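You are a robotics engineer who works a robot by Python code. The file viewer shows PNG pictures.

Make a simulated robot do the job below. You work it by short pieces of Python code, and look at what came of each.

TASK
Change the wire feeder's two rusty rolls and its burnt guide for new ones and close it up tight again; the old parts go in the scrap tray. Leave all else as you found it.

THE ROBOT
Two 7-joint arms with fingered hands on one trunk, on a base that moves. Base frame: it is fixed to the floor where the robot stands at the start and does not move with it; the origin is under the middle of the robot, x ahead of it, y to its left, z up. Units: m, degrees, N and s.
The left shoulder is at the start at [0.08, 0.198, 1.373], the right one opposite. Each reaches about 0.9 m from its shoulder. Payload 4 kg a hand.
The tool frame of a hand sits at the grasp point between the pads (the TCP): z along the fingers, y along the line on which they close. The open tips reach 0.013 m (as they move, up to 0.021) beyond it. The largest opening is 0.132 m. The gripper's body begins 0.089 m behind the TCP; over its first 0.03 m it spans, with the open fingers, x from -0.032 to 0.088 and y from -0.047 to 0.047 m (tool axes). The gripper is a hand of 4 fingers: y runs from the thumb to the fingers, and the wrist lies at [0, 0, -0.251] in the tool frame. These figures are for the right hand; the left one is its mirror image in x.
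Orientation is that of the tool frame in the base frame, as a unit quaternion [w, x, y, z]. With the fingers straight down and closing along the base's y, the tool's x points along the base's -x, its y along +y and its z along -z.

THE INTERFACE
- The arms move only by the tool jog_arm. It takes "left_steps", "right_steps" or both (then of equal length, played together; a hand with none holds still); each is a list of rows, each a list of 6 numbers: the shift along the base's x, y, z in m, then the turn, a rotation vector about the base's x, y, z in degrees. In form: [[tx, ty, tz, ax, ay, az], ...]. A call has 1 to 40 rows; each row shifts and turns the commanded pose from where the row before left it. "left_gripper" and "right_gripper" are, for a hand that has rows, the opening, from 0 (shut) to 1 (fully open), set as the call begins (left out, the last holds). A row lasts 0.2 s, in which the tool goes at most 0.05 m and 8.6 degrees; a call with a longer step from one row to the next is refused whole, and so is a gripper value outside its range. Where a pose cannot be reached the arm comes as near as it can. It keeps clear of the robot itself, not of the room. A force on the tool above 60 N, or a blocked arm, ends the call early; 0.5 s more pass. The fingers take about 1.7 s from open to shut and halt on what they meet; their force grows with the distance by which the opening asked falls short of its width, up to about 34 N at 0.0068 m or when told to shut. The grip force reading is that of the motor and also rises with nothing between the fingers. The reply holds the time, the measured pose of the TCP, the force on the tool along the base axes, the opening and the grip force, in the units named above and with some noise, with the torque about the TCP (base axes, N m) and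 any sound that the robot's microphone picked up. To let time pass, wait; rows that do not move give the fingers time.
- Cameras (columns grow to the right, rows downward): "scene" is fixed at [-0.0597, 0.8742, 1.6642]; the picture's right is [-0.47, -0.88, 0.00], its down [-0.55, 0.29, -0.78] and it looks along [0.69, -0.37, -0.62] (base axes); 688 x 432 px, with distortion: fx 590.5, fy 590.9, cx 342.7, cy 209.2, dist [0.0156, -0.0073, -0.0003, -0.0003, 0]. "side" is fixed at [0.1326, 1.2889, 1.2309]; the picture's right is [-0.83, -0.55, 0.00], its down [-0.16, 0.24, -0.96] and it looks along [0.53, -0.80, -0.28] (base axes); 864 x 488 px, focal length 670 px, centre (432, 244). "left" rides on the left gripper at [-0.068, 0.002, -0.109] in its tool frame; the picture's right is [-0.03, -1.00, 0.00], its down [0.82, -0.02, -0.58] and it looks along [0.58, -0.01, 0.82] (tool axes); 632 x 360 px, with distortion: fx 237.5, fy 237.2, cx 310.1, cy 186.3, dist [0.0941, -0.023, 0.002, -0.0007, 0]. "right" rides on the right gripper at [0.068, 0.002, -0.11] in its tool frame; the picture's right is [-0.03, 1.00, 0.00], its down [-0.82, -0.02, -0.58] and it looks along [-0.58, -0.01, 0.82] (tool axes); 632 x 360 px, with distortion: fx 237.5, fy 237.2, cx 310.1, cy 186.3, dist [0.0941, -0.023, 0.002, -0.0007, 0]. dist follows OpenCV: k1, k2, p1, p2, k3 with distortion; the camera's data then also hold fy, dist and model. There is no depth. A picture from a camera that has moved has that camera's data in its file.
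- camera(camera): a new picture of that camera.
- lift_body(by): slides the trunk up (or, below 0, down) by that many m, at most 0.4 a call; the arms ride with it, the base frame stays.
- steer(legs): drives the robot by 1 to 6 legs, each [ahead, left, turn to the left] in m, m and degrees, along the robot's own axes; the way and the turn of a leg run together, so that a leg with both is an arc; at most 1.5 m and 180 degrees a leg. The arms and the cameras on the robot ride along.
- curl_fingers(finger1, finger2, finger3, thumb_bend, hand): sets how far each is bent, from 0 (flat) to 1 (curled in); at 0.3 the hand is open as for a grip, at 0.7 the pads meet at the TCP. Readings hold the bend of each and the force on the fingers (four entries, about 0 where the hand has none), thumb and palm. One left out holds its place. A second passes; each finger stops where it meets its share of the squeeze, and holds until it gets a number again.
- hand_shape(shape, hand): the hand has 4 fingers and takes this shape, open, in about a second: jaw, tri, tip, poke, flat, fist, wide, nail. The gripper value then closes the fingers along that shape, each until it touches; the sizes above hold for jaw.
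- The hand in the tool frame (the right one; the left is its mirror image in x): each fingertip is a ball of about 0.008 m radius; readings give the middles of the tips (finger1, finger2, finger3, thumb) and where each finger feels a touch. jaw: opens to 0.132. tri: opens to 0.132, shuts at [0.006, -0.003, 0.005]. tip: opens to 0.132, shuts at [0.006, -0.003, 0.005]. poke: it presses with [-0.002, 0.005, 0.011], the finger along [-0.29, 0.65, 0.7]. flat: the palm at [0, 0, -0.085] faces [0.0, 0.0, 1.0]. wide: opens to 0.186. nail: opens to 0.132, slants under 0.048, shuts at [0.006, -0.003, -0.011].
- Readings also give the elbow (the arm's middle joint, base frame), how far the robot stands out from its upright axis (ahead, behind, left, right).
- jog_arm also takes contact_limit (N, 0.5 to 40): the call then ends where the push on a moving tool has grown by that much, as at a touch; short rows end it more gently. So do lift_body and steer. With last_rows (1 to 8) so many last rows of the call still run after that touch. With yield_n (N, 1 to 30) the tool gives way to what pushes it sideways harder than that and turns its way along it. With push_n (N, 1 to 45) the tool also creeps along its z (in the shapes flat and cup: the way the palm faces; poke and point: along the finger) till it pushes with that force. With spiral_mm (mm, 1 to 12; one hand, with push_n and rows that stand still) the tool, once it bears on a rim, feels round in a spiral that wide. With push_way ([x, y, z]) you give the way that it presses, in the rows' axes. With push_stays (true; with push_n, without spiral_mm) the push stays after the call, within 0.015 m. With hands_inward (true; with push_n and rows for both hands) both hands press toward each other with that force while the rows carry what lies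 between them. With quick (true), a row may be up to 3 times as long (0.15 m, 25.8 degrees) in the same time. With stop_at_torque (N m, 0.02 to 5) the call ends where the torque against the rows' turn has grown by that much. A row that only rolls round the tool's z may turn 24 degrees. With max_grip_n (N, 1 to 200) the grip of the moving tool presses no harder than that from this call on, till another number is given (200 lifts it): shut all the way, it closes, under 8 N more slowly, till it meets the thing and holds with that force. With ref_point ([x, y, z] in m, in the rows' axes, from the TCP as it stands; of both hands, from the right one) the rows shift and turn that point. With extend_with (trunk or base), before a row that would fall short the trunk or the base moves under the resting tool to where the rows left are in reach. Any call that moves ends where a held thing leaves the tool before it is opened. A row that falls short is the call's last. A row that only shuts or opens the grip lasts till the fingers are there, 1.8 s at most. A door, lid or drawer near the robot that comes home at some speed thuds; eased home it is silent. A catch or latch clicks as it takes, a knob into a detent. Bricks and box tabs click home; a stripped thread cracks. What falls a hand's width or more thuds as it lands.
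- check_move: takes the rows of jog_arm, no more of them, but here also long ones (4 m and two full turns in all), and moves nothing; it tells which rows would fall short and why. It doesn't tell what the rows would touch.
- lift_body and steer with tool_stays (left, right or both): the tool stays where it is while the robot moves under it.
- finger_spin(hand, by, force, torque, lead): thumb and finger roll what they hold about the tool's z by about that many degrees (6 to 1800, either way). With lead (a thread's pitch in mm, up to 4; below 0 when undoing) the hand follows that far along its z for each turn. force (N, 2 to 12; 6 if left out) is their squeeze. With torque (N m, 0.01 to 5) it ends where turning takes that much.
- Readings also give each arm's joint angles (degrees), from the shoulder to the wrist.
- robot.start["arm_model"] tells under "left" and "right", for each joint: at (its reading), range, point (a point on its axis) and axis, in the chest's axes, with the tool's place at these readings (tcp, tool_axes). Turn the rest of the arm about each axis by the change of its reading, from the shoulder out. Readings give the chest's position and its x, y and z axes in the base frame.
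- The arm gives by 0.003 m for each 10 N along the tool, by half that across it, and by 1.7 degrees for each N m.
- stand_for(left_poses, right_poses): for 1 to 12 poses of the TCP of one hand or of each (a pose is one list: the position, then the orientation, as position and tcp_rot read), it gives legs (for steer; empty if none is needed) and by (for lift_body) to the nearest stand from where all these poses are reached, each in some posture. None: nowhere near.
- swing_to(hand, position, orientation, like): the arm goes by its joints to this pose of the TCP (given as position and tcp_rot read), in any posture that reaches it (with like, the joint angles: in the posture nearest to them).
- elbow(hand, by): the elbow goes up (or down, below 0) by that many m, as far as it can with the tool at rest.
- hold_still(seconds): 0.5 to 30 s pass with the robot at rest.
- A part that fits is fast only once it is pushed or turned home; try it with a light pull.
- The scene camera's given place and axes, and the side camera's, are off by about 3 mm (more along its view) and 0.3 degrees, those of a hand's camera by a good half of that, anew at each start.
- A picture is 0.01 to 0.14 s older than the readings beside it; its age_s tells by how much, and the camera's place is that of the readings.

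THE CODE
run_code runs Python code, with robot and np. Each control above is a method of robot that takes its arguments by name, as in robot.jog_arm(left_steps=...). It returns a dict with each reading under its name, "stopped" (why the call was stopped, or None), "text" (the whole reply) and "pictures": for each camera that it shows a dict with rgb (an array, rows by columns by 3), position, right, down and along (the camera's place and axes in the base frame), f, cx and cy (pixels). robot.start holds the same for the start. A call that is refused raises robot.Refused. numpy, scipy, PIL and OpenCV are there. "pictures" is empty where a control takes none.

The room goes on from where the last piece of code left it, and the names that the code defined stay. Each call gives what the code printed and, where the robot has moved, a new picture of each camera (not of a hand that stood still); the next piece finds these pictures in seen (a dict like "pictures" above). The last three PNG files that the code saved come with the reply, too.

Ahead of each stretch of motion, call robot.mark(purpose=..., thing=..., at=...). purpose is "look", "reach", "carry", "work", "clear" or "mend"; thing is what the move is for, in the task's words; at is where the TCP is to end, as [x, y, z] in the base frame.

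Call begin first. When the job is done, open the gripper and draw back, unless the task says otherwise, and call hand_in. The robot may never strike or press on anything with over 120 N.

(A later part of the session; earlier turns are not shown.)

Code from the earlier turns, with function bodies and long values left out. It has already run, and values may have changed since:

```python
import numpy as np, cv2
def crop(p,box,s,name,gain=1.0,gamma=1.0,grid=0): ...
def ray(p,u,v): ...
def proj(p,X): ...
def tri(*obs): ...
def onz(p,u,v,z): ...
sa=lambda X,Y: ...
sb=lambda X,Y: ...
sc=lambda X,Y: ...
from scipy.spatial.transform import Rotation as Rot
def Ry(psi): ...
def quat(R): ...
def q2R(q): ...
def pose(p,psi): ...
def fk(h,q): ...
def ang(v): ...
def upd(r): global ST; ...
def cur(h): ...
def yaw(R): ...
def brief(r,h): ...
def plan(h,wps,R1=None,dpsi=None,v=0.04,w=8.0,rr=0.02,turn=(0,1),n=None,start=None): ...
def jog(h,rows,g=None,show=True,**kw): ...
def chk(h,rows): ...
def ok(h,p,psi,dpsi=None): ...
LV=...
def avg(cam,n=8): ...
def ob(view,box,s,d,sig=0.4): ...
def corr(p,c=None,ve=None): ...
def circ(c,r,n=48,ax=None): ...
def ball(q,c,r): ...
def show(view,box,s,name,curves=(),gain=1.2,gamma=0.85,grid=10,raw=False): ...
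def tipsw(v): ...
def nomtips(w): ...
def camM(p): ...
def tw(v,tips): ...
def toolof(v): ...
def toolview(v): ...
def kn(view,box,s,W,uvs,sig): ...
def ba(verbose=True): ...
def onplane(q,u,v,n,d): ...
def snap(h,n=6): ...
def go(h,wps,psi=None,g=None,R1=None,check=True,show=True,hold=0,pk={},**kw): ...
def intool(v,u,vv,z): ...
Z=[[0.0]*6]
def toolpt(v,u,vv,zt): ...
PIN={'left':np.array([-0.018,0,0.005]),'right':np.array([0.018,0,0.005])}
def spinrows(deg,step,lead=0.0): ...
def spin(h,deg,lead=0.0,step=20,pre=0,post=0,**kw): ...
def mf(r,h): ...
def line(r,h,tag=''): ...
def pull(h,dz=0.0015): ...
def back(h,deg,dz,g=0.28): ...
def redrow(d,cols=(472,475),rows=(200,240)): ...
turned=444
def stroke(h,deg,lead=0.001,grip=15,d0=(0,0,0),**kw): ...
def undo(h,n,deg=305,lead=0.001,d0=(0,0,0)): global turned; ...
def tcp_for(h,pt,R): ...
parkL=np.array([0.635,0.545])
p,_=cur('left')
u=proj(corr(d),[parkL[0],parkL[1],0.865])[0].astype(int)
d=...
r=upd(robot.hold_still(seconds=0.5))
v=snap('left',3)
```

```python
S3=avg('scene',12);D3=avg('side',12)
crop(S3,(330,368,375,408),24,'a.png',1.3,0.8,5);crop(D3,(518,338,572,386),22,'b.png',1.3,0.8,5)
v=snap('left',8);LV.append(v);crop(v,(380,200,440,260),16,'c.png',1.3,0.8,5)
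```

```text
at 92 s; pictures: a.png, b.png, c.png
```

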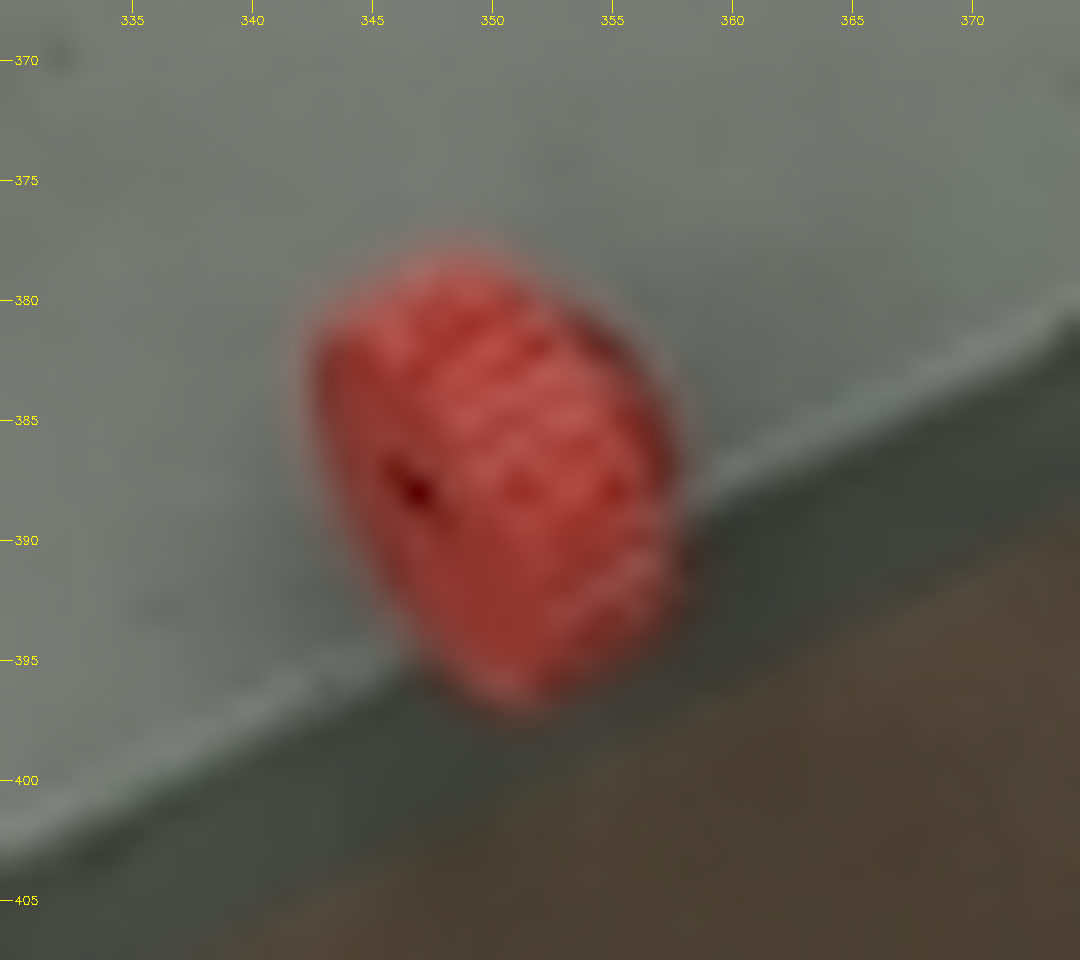

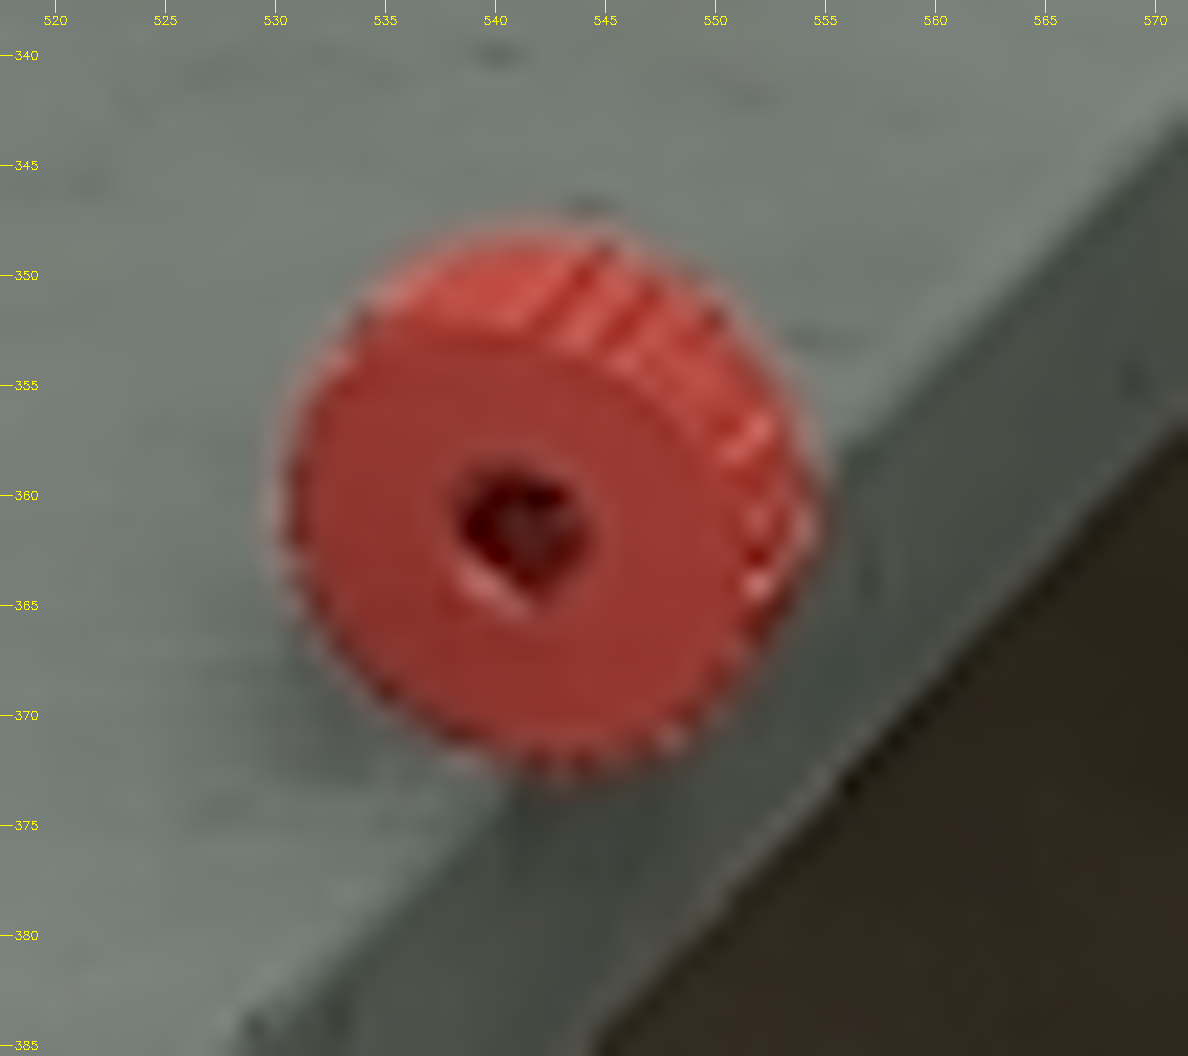

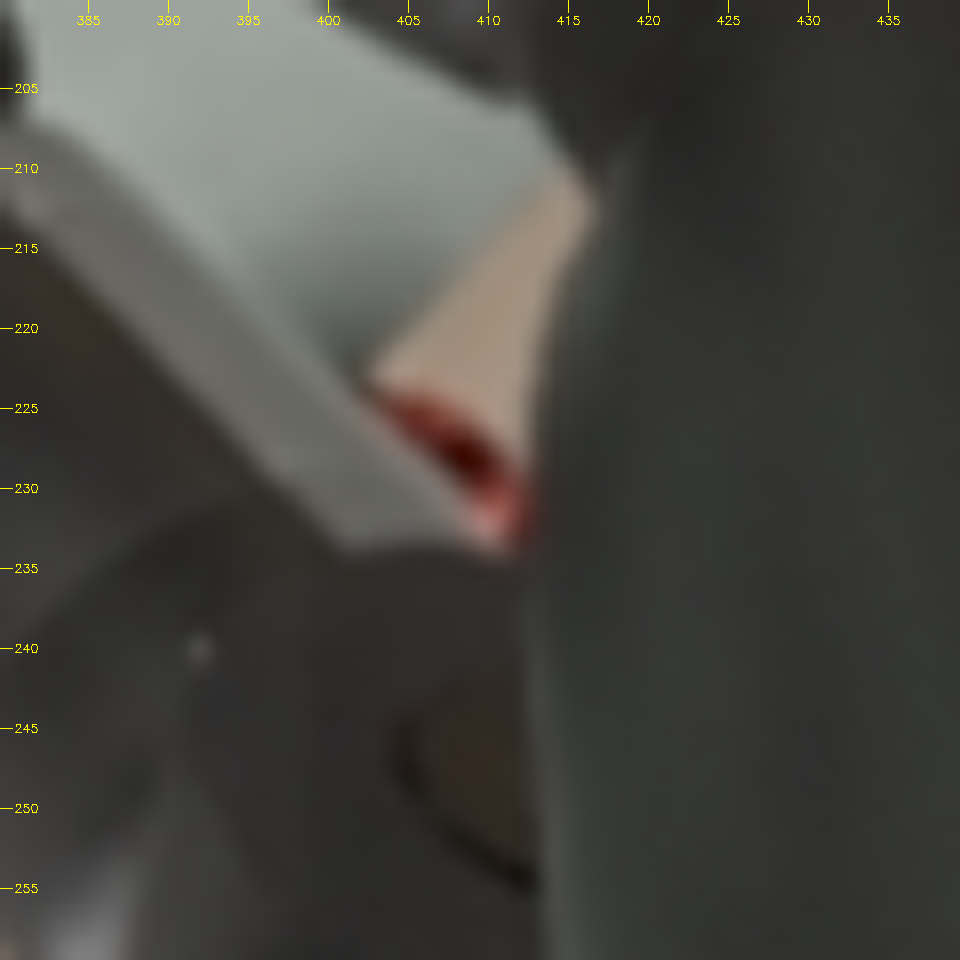

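```python
Xt,e=tri((corr(S3),330+418/24,368+492/24),(corr(D3),518+523/22,338+535/22));print('top hole',Xt,e)
print('collar hole',onz(corr(v),380+467/16,200+457/16,Xt[2]))
for u in [(300,808),(505,805),(845,455),(1180,125)][1:]: print('edge',onz(corr(D3),518+u[0]/22,338+u[1]/22,0.851))
for u in [(20,850),(400,665),(720,492),(1060,330)]: print('edge s',onz(corr(S3),330+u[0]/24,368+u[1]/24,0.851))
def nutcurves(c,n):
    n=np.array(n,float);n/=np.linalg.norm(n);a=np.cross(n,[0.1,0.2,1]);a/=np.linalg.norm(a);b=np.cross(n,a)
    return [circ(c,0.0135,40,(a,b)),circ(c,0.0035,20,(a,b)),circ(c-0.011*n,0.0135,40,(a,b)),circ(c-0.0155*n,0.0065,20,(a,b))]
n=[-0.10,1,0]
show(S3,(330,368,375,408),24,'a.png',nutcurves(Xt,n),grid=5);show(D3,(518,338,572,386),22,'b.png',nutcurves(Xt,n),grid=5);show(v,(380,200,440,260),16,'c.png',nutcurves(Xt,n),grid=5)
```

```text
top hole [0.4296 0.6    0.8647] [np.float64(0.0010924611090840158), np.float64(0.0010924611090838282)]
collar hole [0.4294 0.585  0.8647]
edge [0.4263 0.6059 0.851 ]
edge [0.428  0.5555 0.851 ]
edge [0.4291 0.5026 0.851 ]
edge s [0.4276 0.6313 0.851 ]
edge s [0.4281 0.6027 0.851 ]
edge s [0.4297 0.5773 0.851 ]
edge s [0.43   0.5507 0.851 ]
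at 92 s; pictures: a.png, b.png, c.png
```

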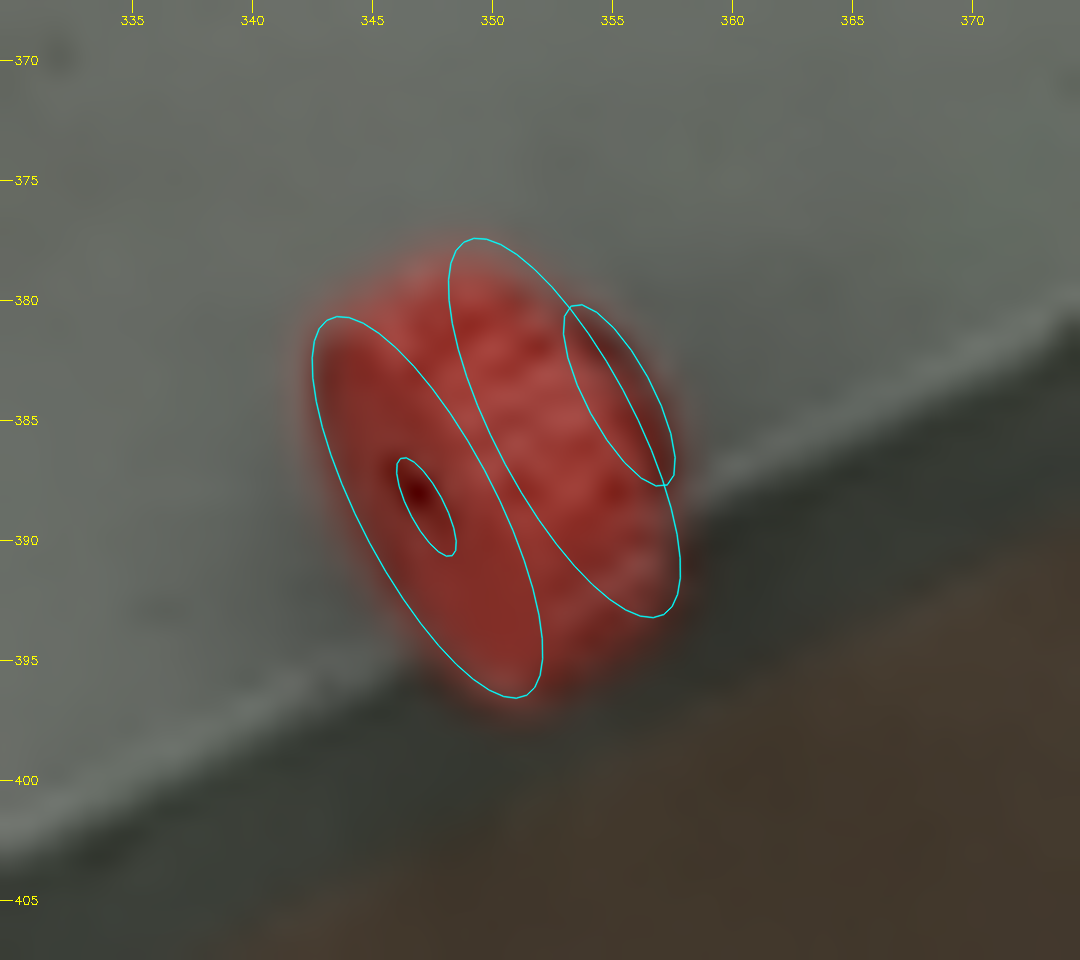

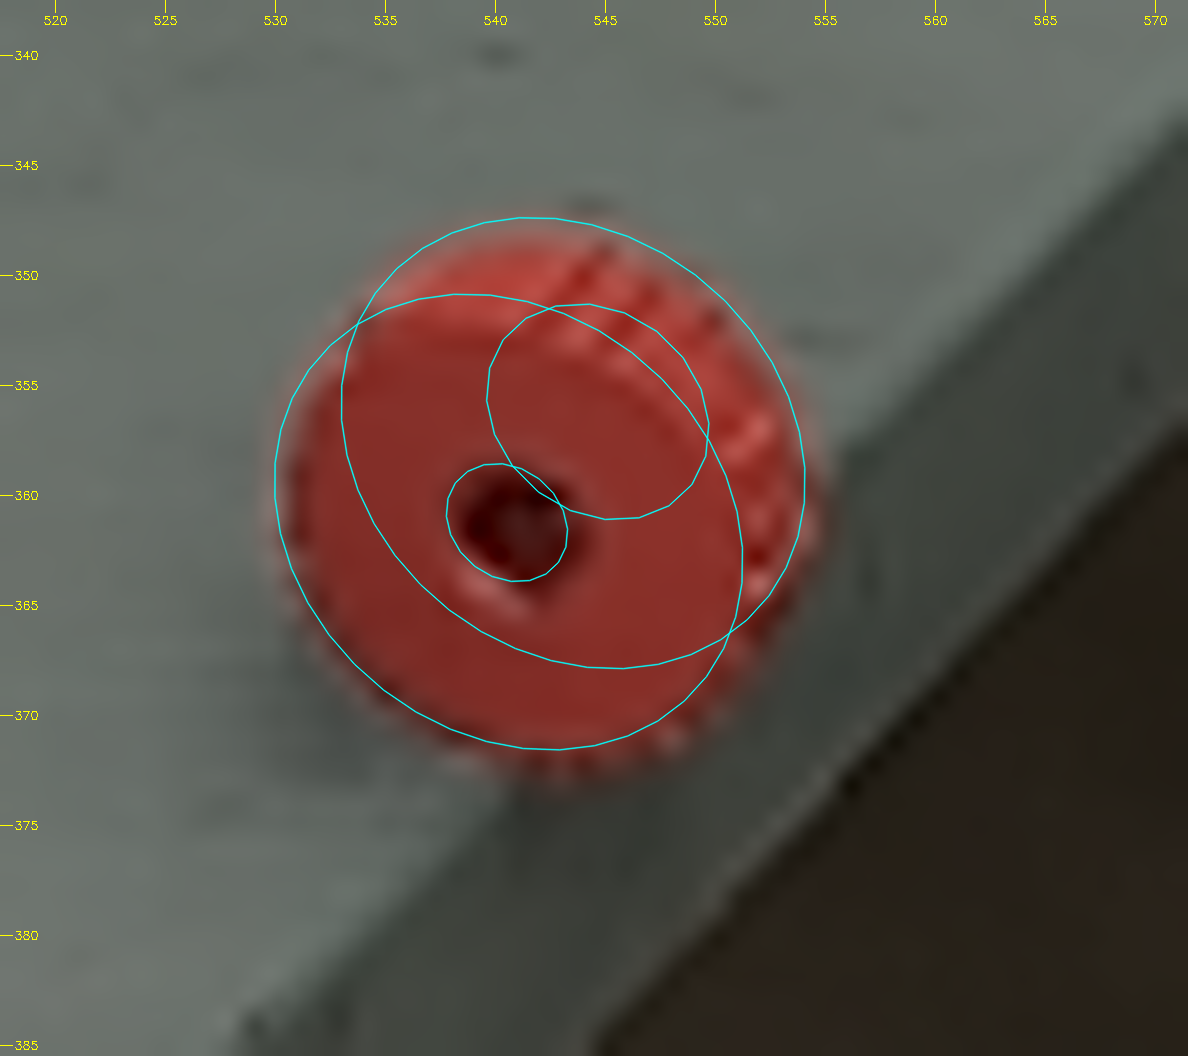

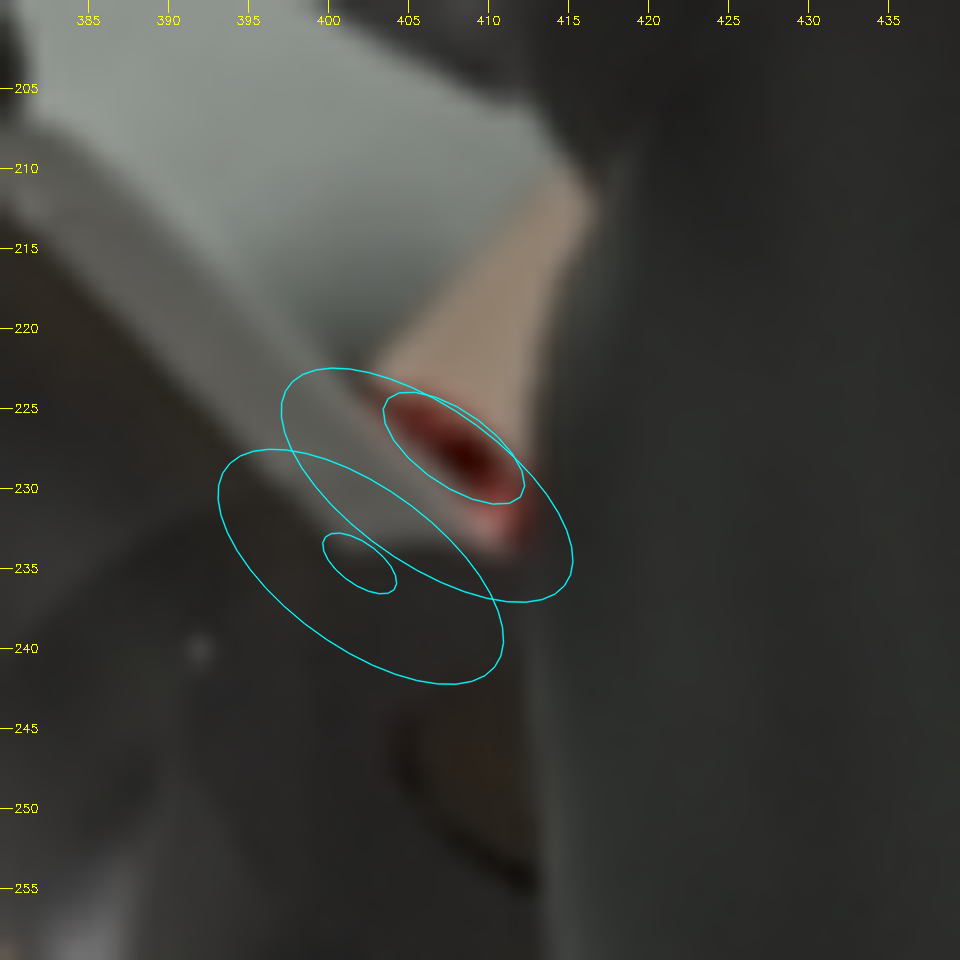

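```python
nutc=np.array([0.4297,0.5923,0.8645]);R1=Ry(183)
hov=tcp_for('left',nutc+[0,0,0.035],R1)
rows=plan('left',[[0.52,0.585,0.97],hov+[0,0,0.02],hov],R1,dpsi=-110,w=8.5,rr=0.05,turn=(0,0.9))
t=chk('left',rows+[[0,0,-0.035,0,0,0]])
Rtip=Rot.from_euler('y',-30,degrees=True).as_matrix()@Ry(93)
print(Rtip[:,2],Rtip[:,1])
```

```text
18 rows: every row is in reach
left fingertips at the last pose, as now bent (base frame): [[0.43, 0.578, 0.864], [0.466, 0.58, 0.864], [0.465, 0.606, 0.864], [0.428, 0.604, 0.864]]
[ 0.5    0.    -0.866] [-0.8648 -0.0523 -0.4993]
at 92 s; pictures: scene, side
```

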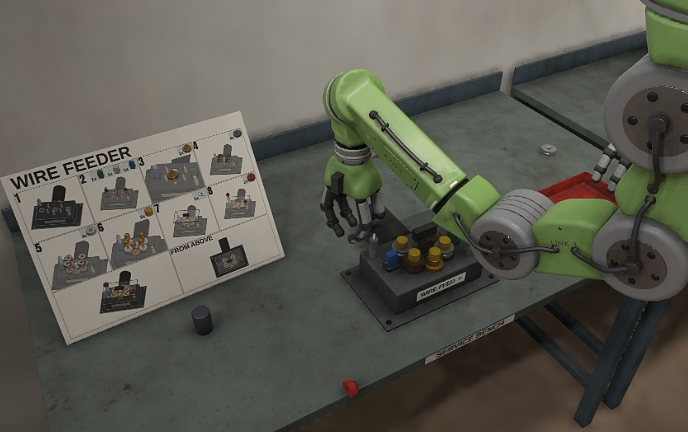

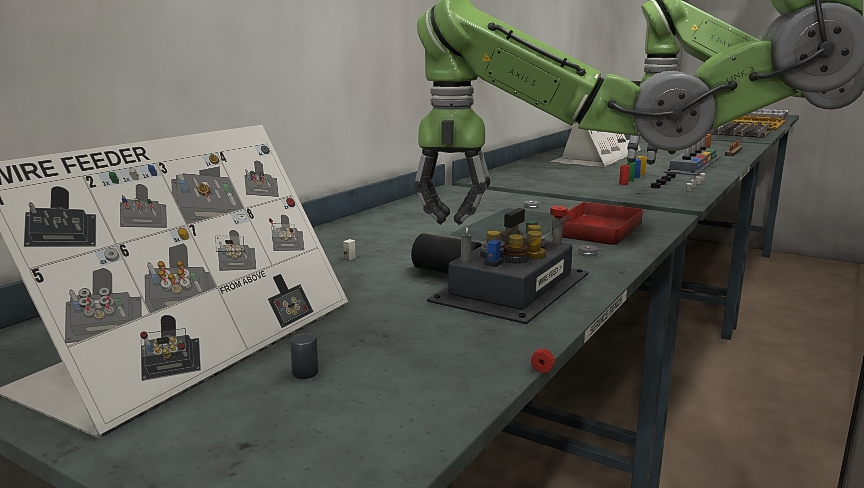

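```python
robot.mark(purpose='mend',thing="the dropped red nut",at=tcp_for('left',nutc,R1).tolist())
r=jog('left',rows,g=0.28)
v=snap('left',8);print(v['tcp'][0])
show(v,(230,60,390,190),8,'a.png',nutcurves(np.array([0.4293,0.600,0.8645]),[-0.05,1,0])+[ball(corr(v),c,0.008) for c in tipsw(v)])
```

```text
left t 96.2 p [0.4475 0.5909 0.9053] yaw 183.2 z [-0.002 -0.008 -1.   ] F [-0.5, 0.2, -0.4] T [-0.03, 0.0, -0.02] w 0.0366 gf 0.0 stop None
   ff [0.0, 0.1, 0.1, 0.1, 0.1, 0.1] tips [[-0.018, 0.0265, 0.0058], [0.0179, 0.0263, 0.0052], [0.0186, -0.0258, 0.0056], [-0.0195, -0.027, 0.0059]] J [51.0, -37.5, 71.5, 65.4, 137.2, 123.8, -0.9]
   > left joints allow a turn about the tool's z of: [80.0, -180.0]
[0.4461 0.5925 0.9049]
at 96 s; pictures: scene, left, side, a.png
```

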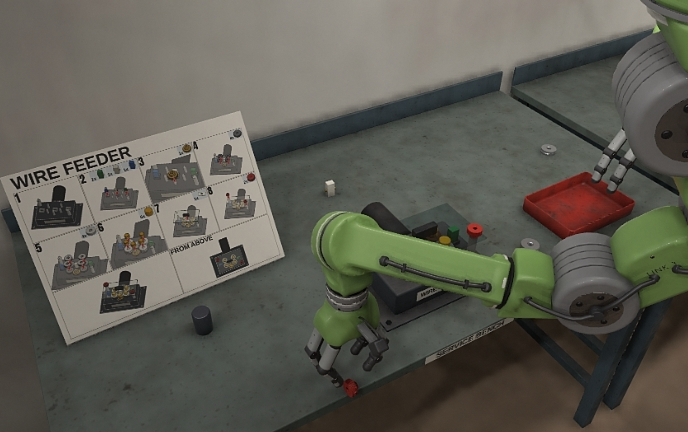

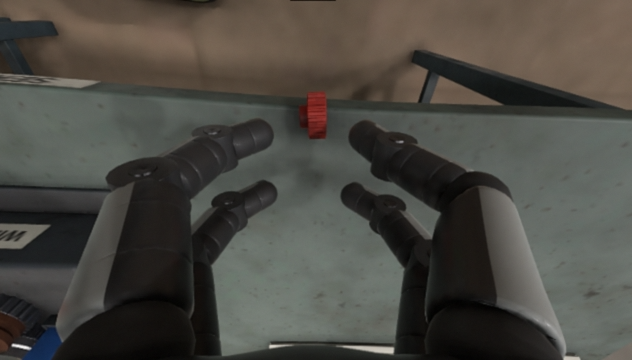

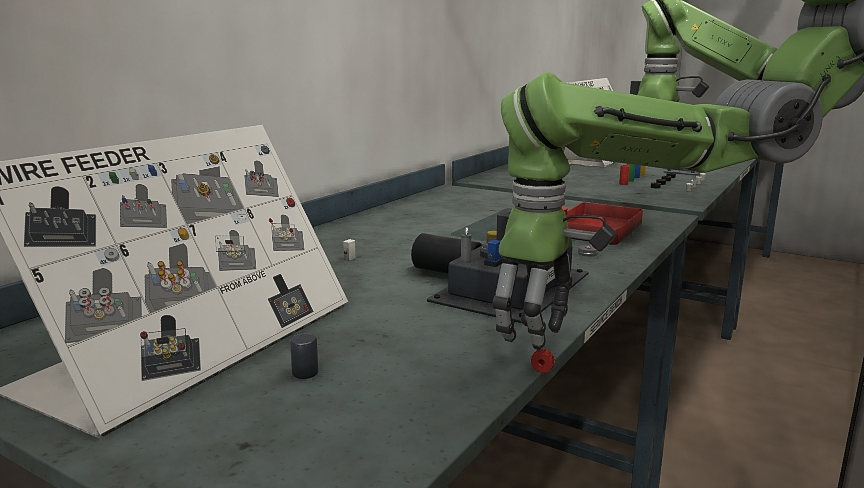

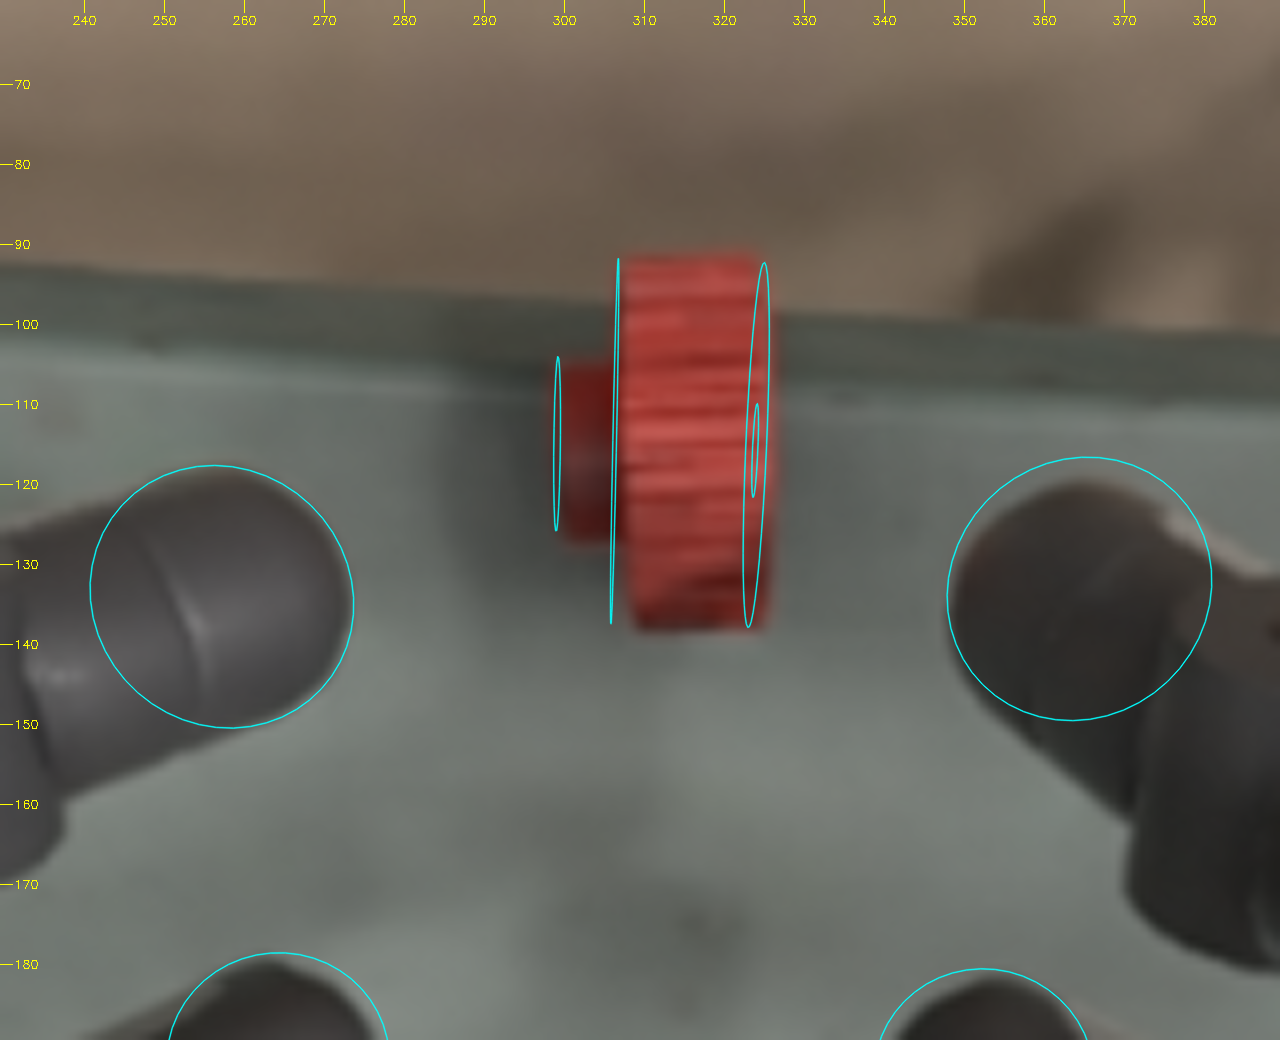

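```python
X,xt=intool(v,230+667/8,60+449/8,0.8645);print(X,xt)
p,R=toolof(v)
d=X-(p+R@PIN['left']);print(d)
R1=Ry(181)
p0,R0=cur('left')
tgt=tcp_for('left',p0+R0@PIN['left']+d,R1)
r=go('left',[tgt],R1=R1,pk=dict(v=0.012),g=0.22)
v=snap('left',8);print(v['tcp'][0])
show(v,(230,80,390,210),8,'a.png',nutcurves(X+[0,0.0077,0],[0,1,0])+[ball(corr(v),c,0.008) for c in tipsw(v)])
d=avg('side',6);crop(d,(500,320,590,390),14,'b.png',1.3,0.8,5)
```

```text
[0.4297 0.5931 0.8645] [-0.0163 -0.0017  0.0404]
[ 0.0016  0.0016 -0.0354]
left t 97.7 p [0.4486 0.5925 0.8685] yaw 180.7 z [-0.     0.002 -1.   ] F [0.5, -0.4, 0.7] T [-0.01, 0.02, -0.01] w 0.0289 gf 0.1 stop None
   ff [0.0, 0.0, 0.1, 0.0, 0.0, 0.0] tips [[-0.0177, 0.0218, 0.0044], [0.0171, 0.0224, 0.0045], [0.0179, -0.022, 0.0045], [-0.0193, -0.0218, 0.0043]] J [50.7, -34.6, 65.2, 64.3, 141.2, 116.3, 1.2]
   > left joints allow a turn about the tool's z of: [180.0, -180.0]
[0.4485 0.5942 0.8685]
at 98 s; pictures: scene, left, side, a.png, b.png
```

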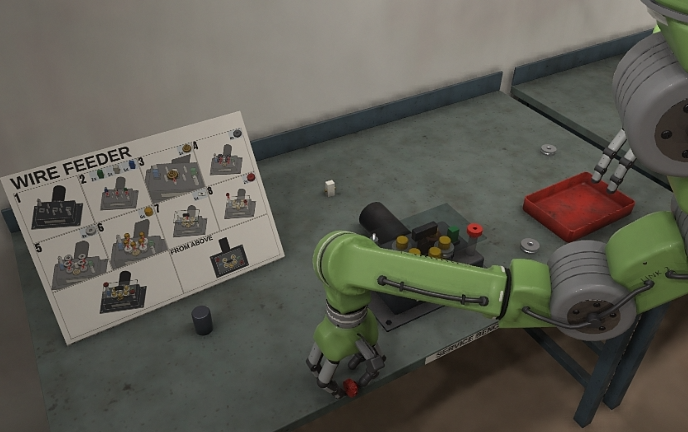

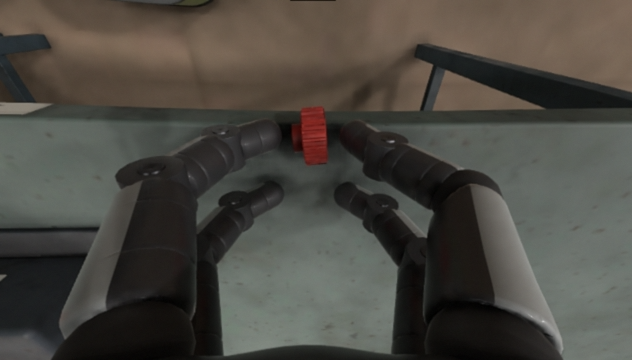

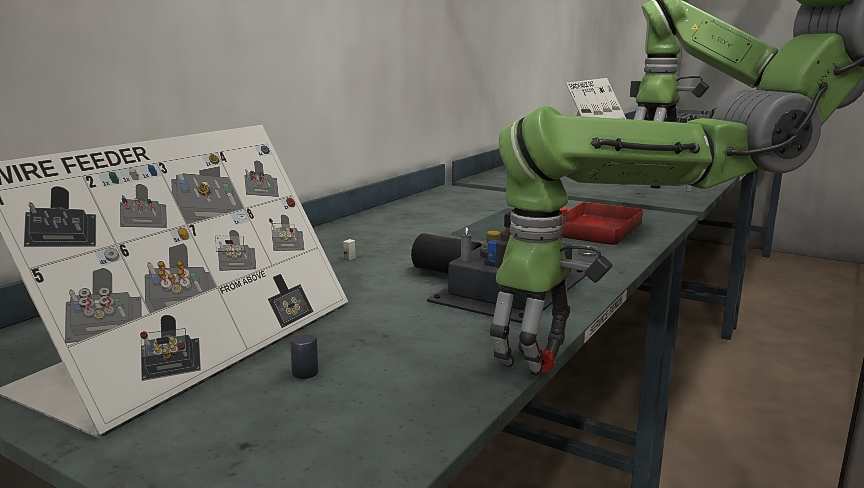

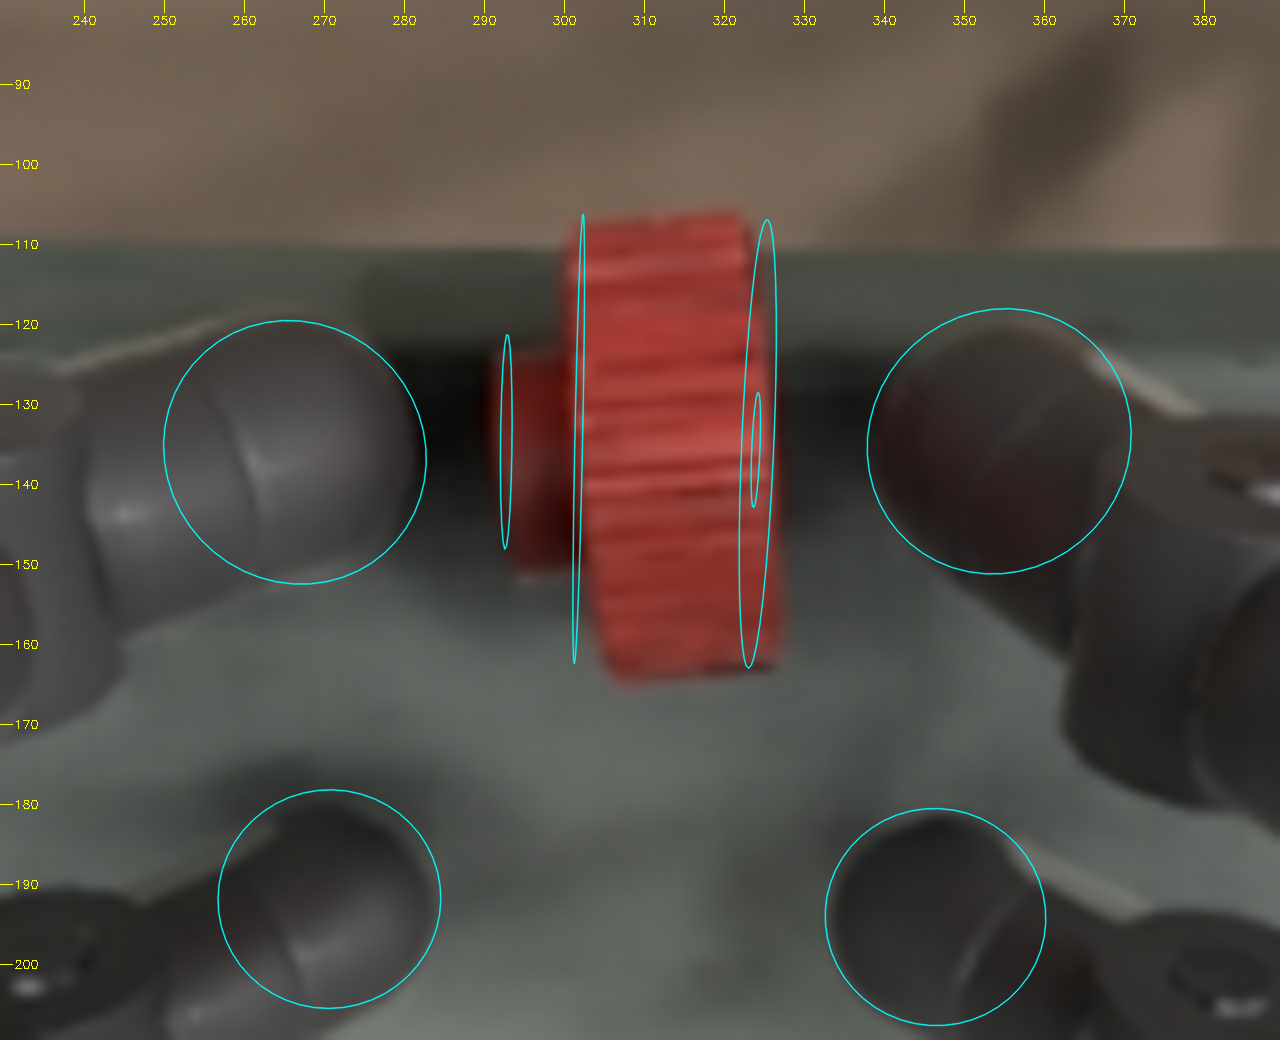

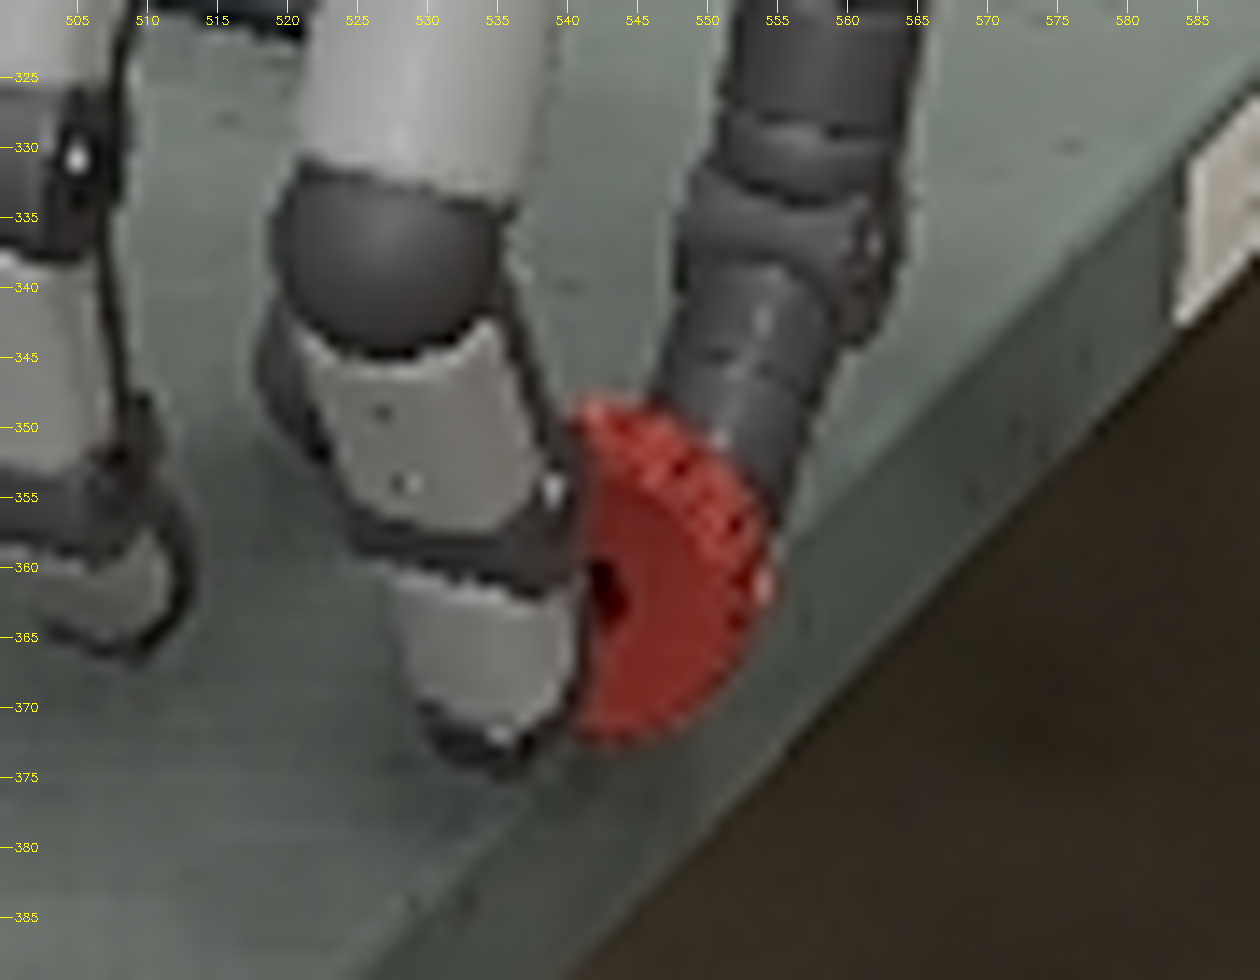

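```python
ref=(cur('left')[1]@PIN['left']).tolist()
r=jog('left',[[0,-0.0009,0.0005,0,0,4.5]]+Z*6,g=0.0,max_grip_n=6,ref_point=ref)
v=snap('left',4)
show(v,(230,80,390,210),8,'a.png',[ball(corr(v),c,0.008) for c in tipsw(v)])
```

```text
left t 99.6 p [0.4495 0.5928 0.8692] yaw 185.5 z [ 0.002  0.004 -1.   ] F [-0.5, 0.5, -0.4] T [-0.02, 0.0, 0.01] w 0.0065 gf 4.7 stop None
   ff [4.4, 0.1, 0.0, 0.0, 3.7, 0.0] tips [[-0.0178, 0.0151, 0.0052], [0.0178, 0.0067, 0.0043], [0.0181, -0.0064, 0.0041], [-0.0188, -0.0113, 0.0052]] J [50.7, -34.4, 64.8, 64.9, 140.8, 116.9, 5.5]
   > left_mean force: [0.17, -0.22, -0.01]
   > left_touch: [[-0.0188, 0.0104, 0.0036], -, -, [-0.02, -0.0062, 0.0036]]
   > right_mean force: [-0.2, 0.07, 0.03]
   > left joints allow a turn about the tool's z of: [180.0, -170.0]
at 100 s; pictures: scene, left, side, a.png
```

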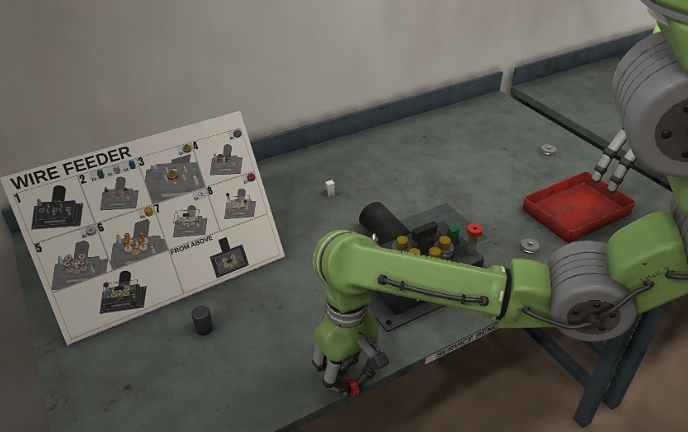

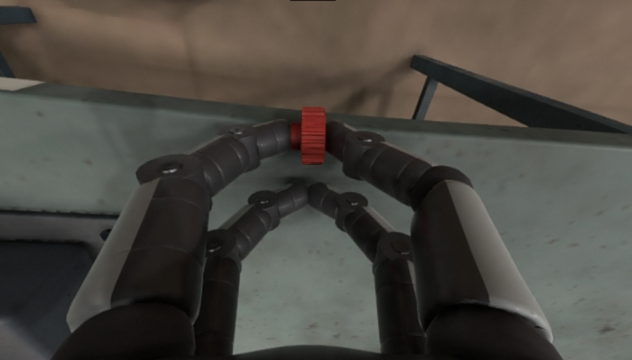

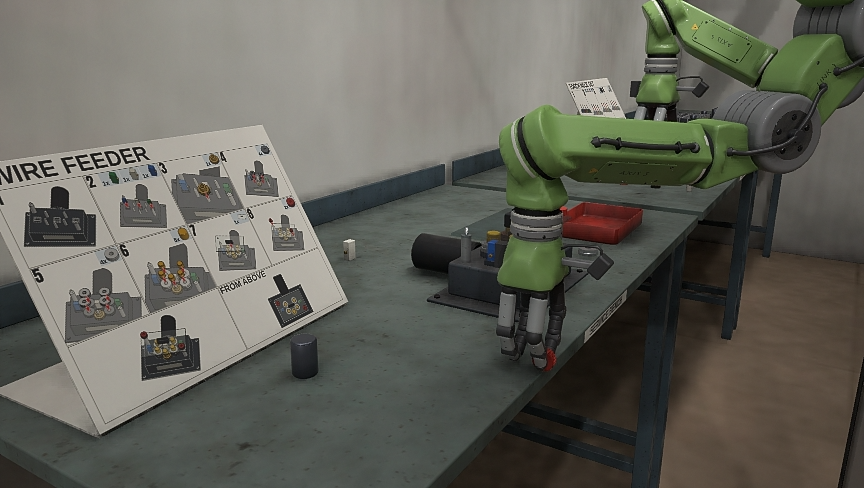

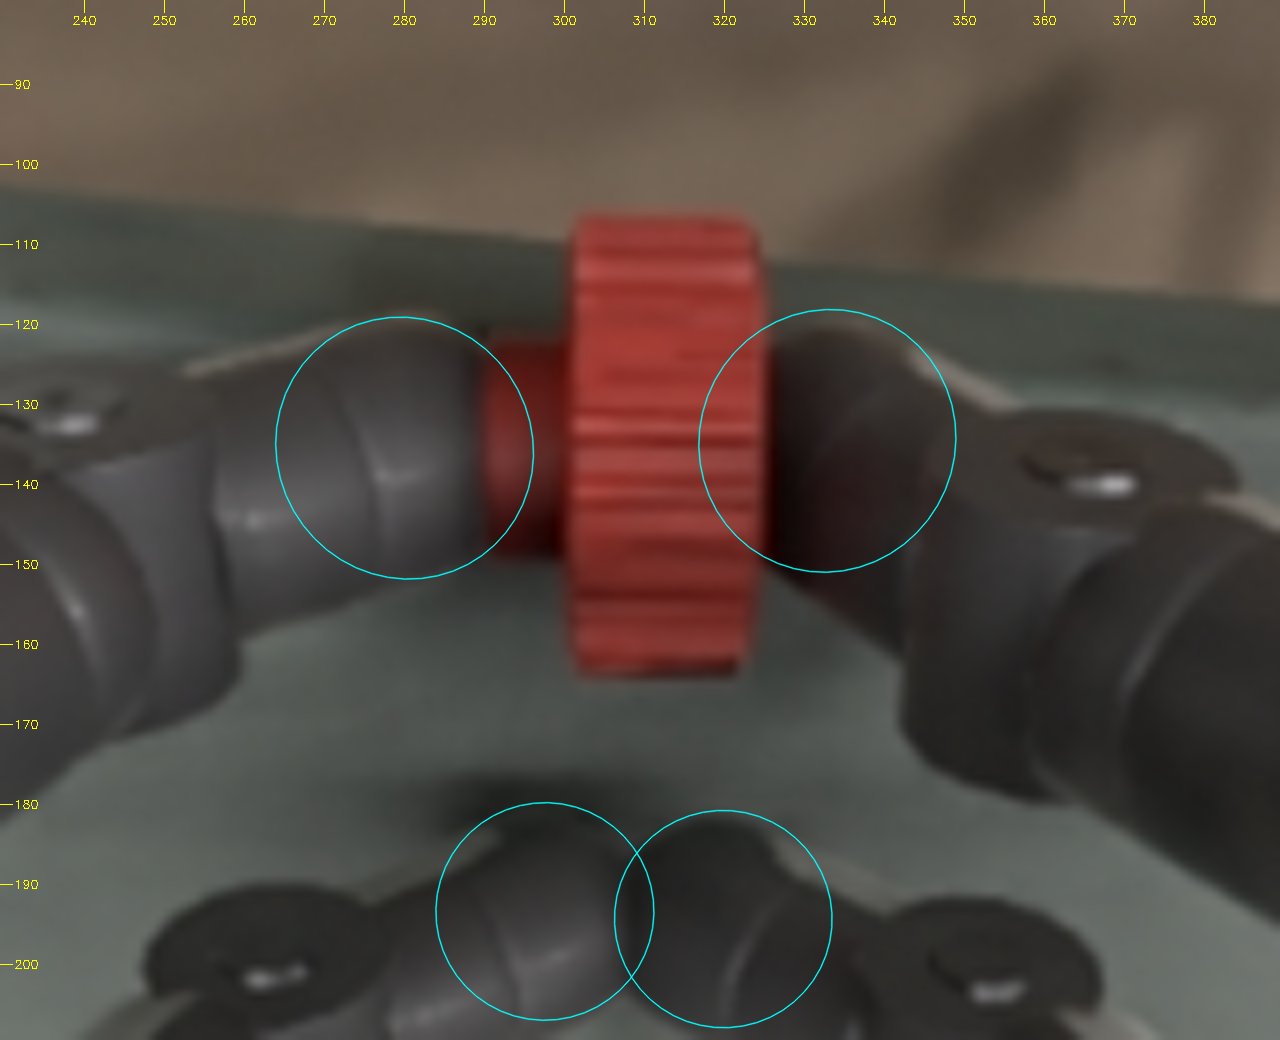

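```python
def Rt(psi,rx=0,ry=0): return Ry(psi)@Rot.from_euler('xy',[rx,ry],degrees=True).as_matrix()
def pin(h,off=None):
    p,R=cur(h);return p+R@(PIN[h] if off is None else off)
def gop(h,wps,R1=None,g=None,off=None,hold=0,pre=0,show=True,dry=False,pk={},**kw):
    """move the pinch point through way points"""
    off=PIN[h] if off is None else np.array(off)
    p0,R0=cur(h);ref=R0@off
    rows=plan(h,wps,R1,start=(p0+ref,R0),**pk)
    # same path as plain TCP rows
    out=[];R=R0.copy()
    for r_ in rows:
        Rn=Rot.from_rotvec(r_[3:],degrees=True).as_matrix()@R
        out.append([float(x) for x in np.array(r_[:3])-(Rn-R)@off]+list(r_[3:]));R=Rn
    out=Z*pre+out+Z*hold
    t=robot.check_move(**{h+'_steps':out})['text']
    if 'every row is in reach' not in t:
        print('NOT RUN',t)
        if not dry: raise RuntimeError('reach')
    if dry: print(len(out),'rows',t[:40]);return out
    return jog(h,out,g,show,**kw)
robot.mark(purpose='mend',thing="the dropped red nut",at=[0.602,0.562,0.87])
p=pin('left')
r=gop('left',[p+[0.012,0,0.004],[0.60,0.58,0.871]],Rt(95,30),pk=dict(v=0.03,turn=(0.1,1),rr=0.008))
v=snap('left',4);show(v,(230,80,390,210),8,'a.png',[ball(corr(v),c,0.008) for c in tipsw(v)])
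def look(pt,name,cam='side',w=40,h=30,s=16,curves=(),n=6):
    d=avg(cam,n);u=proj(corr(d),pt)[0].astype(int);H,W=d['rgb'].shape[:2]
    box=(max(0,u[0]-w),max(0,u[1]-h),min(W,u[0]+w),min(H,u[1]+h));show(d,box,s,name,curves,1.3,0.8,5);return d
d=look([0.6,0.58,0.87],'b.png');print(pin('left'))
```

```text
NOT RUN left hand would fall short: row 14, 15 (row 14: joint 5 at its end (1 is at the shoulder); short by 0.009 m and 7.0 degrees; another posture of the arm reaches the last pose; with extend_with the robot looks for a place from which the rows are in reach)
left fingertips at the last pose, as now bent (base frame): [[0.587, 0.579, 0.864], [0.596, 0.544, 0.869], [0.607, 0.545, 0.875], [0.609, 0.582, 0.877]]
Traceback (most recent call last):
  File "code37", line 24, in <module>
    r=gop('left',[p+[0.012,0,0.004],[0.60,0.58,0.871]],Rt(95,30),pk=dict(v=0.03,turn=(0.1,1),rr=0.008))
  File "code37", line 19, in gop
    if not dry: raise RuntimeError('reach')
                ^^^^^^^^^^^^^^^^^^^^^^^^^^^
RuntimeError: reach
at 100 s; pictures: scene, side
```

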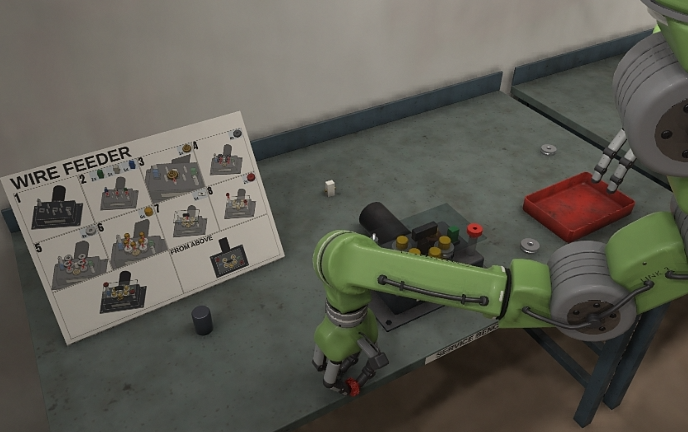

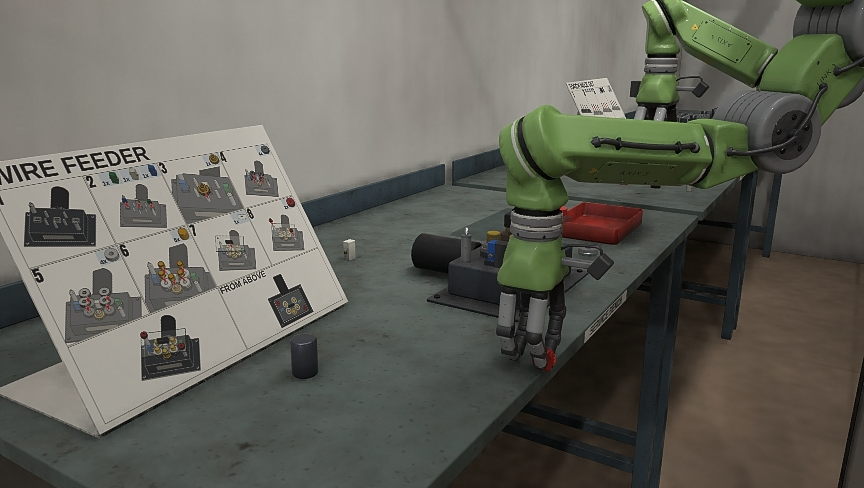

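```python
for psi,tg in((60,[0.60,0.59]),(75,[0.61,0.59]),(30,[0.6,0.59]),(230,[0.6,0.62]),(260,[0.6,0.58]),(275,[0.58,0.58]),(185,[0.6,0.63])):
    print(psi,end=' ');gop('left',[p+[0.012,0,0.004],tg+[0.871]],Rt(psi,30),dry=True,pk=dict(v=0.03,turn=(0.1,1),rr=0.008))
```

```text
60 NOT RUN left hand would fall short: row 19, 20 (row 19: joint 3, 5 at its end (1 is at the shoulder); short by 0.008 m and 8.0 degrees; another posture of the arm reaches the last pose; with extend_with the robot looks for a place from which the rows are in reach)
left fingertips at the last pose, as now bent (base frame): [[0.588, 0.597, 0.864], [0.576, 0.562, 0.868], [0.586, 0.556, 0.875], [0.608, 0.586, 0.877]]
21 rows left hand would fall short: row 19, 20 (
75 NOT RUN left hand would fall short: row 16, 17, 18 (row 16: joint 3, 5 at its end (1 is at the shoulder); short by 0.005 m and 4.0 degrees; another posture of the arm reaches the last pose; with extend_with the robot looks for a place from which the rows are in reach)
left fingertips at the last pose, as now bent (base frame): [[0.597, 0.593, 0.864], [0.594, 0.557, 0.868], [0.604, 0.554, 0.875], [0.619, 0.588, 0.877]]
19 rows left hand would fall short: row 16, 17, 
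30 25 rows every row is in reach
left fingertips at
230 10 rows every row is in reach
left fingertips at
260 14 rows every row is in reach
left fingertips at
275 16 rows every row is in reach
left fingertips at
185 9 rows every row is in reach
left fingertips at
at 100 s; pictures: scene, side
```

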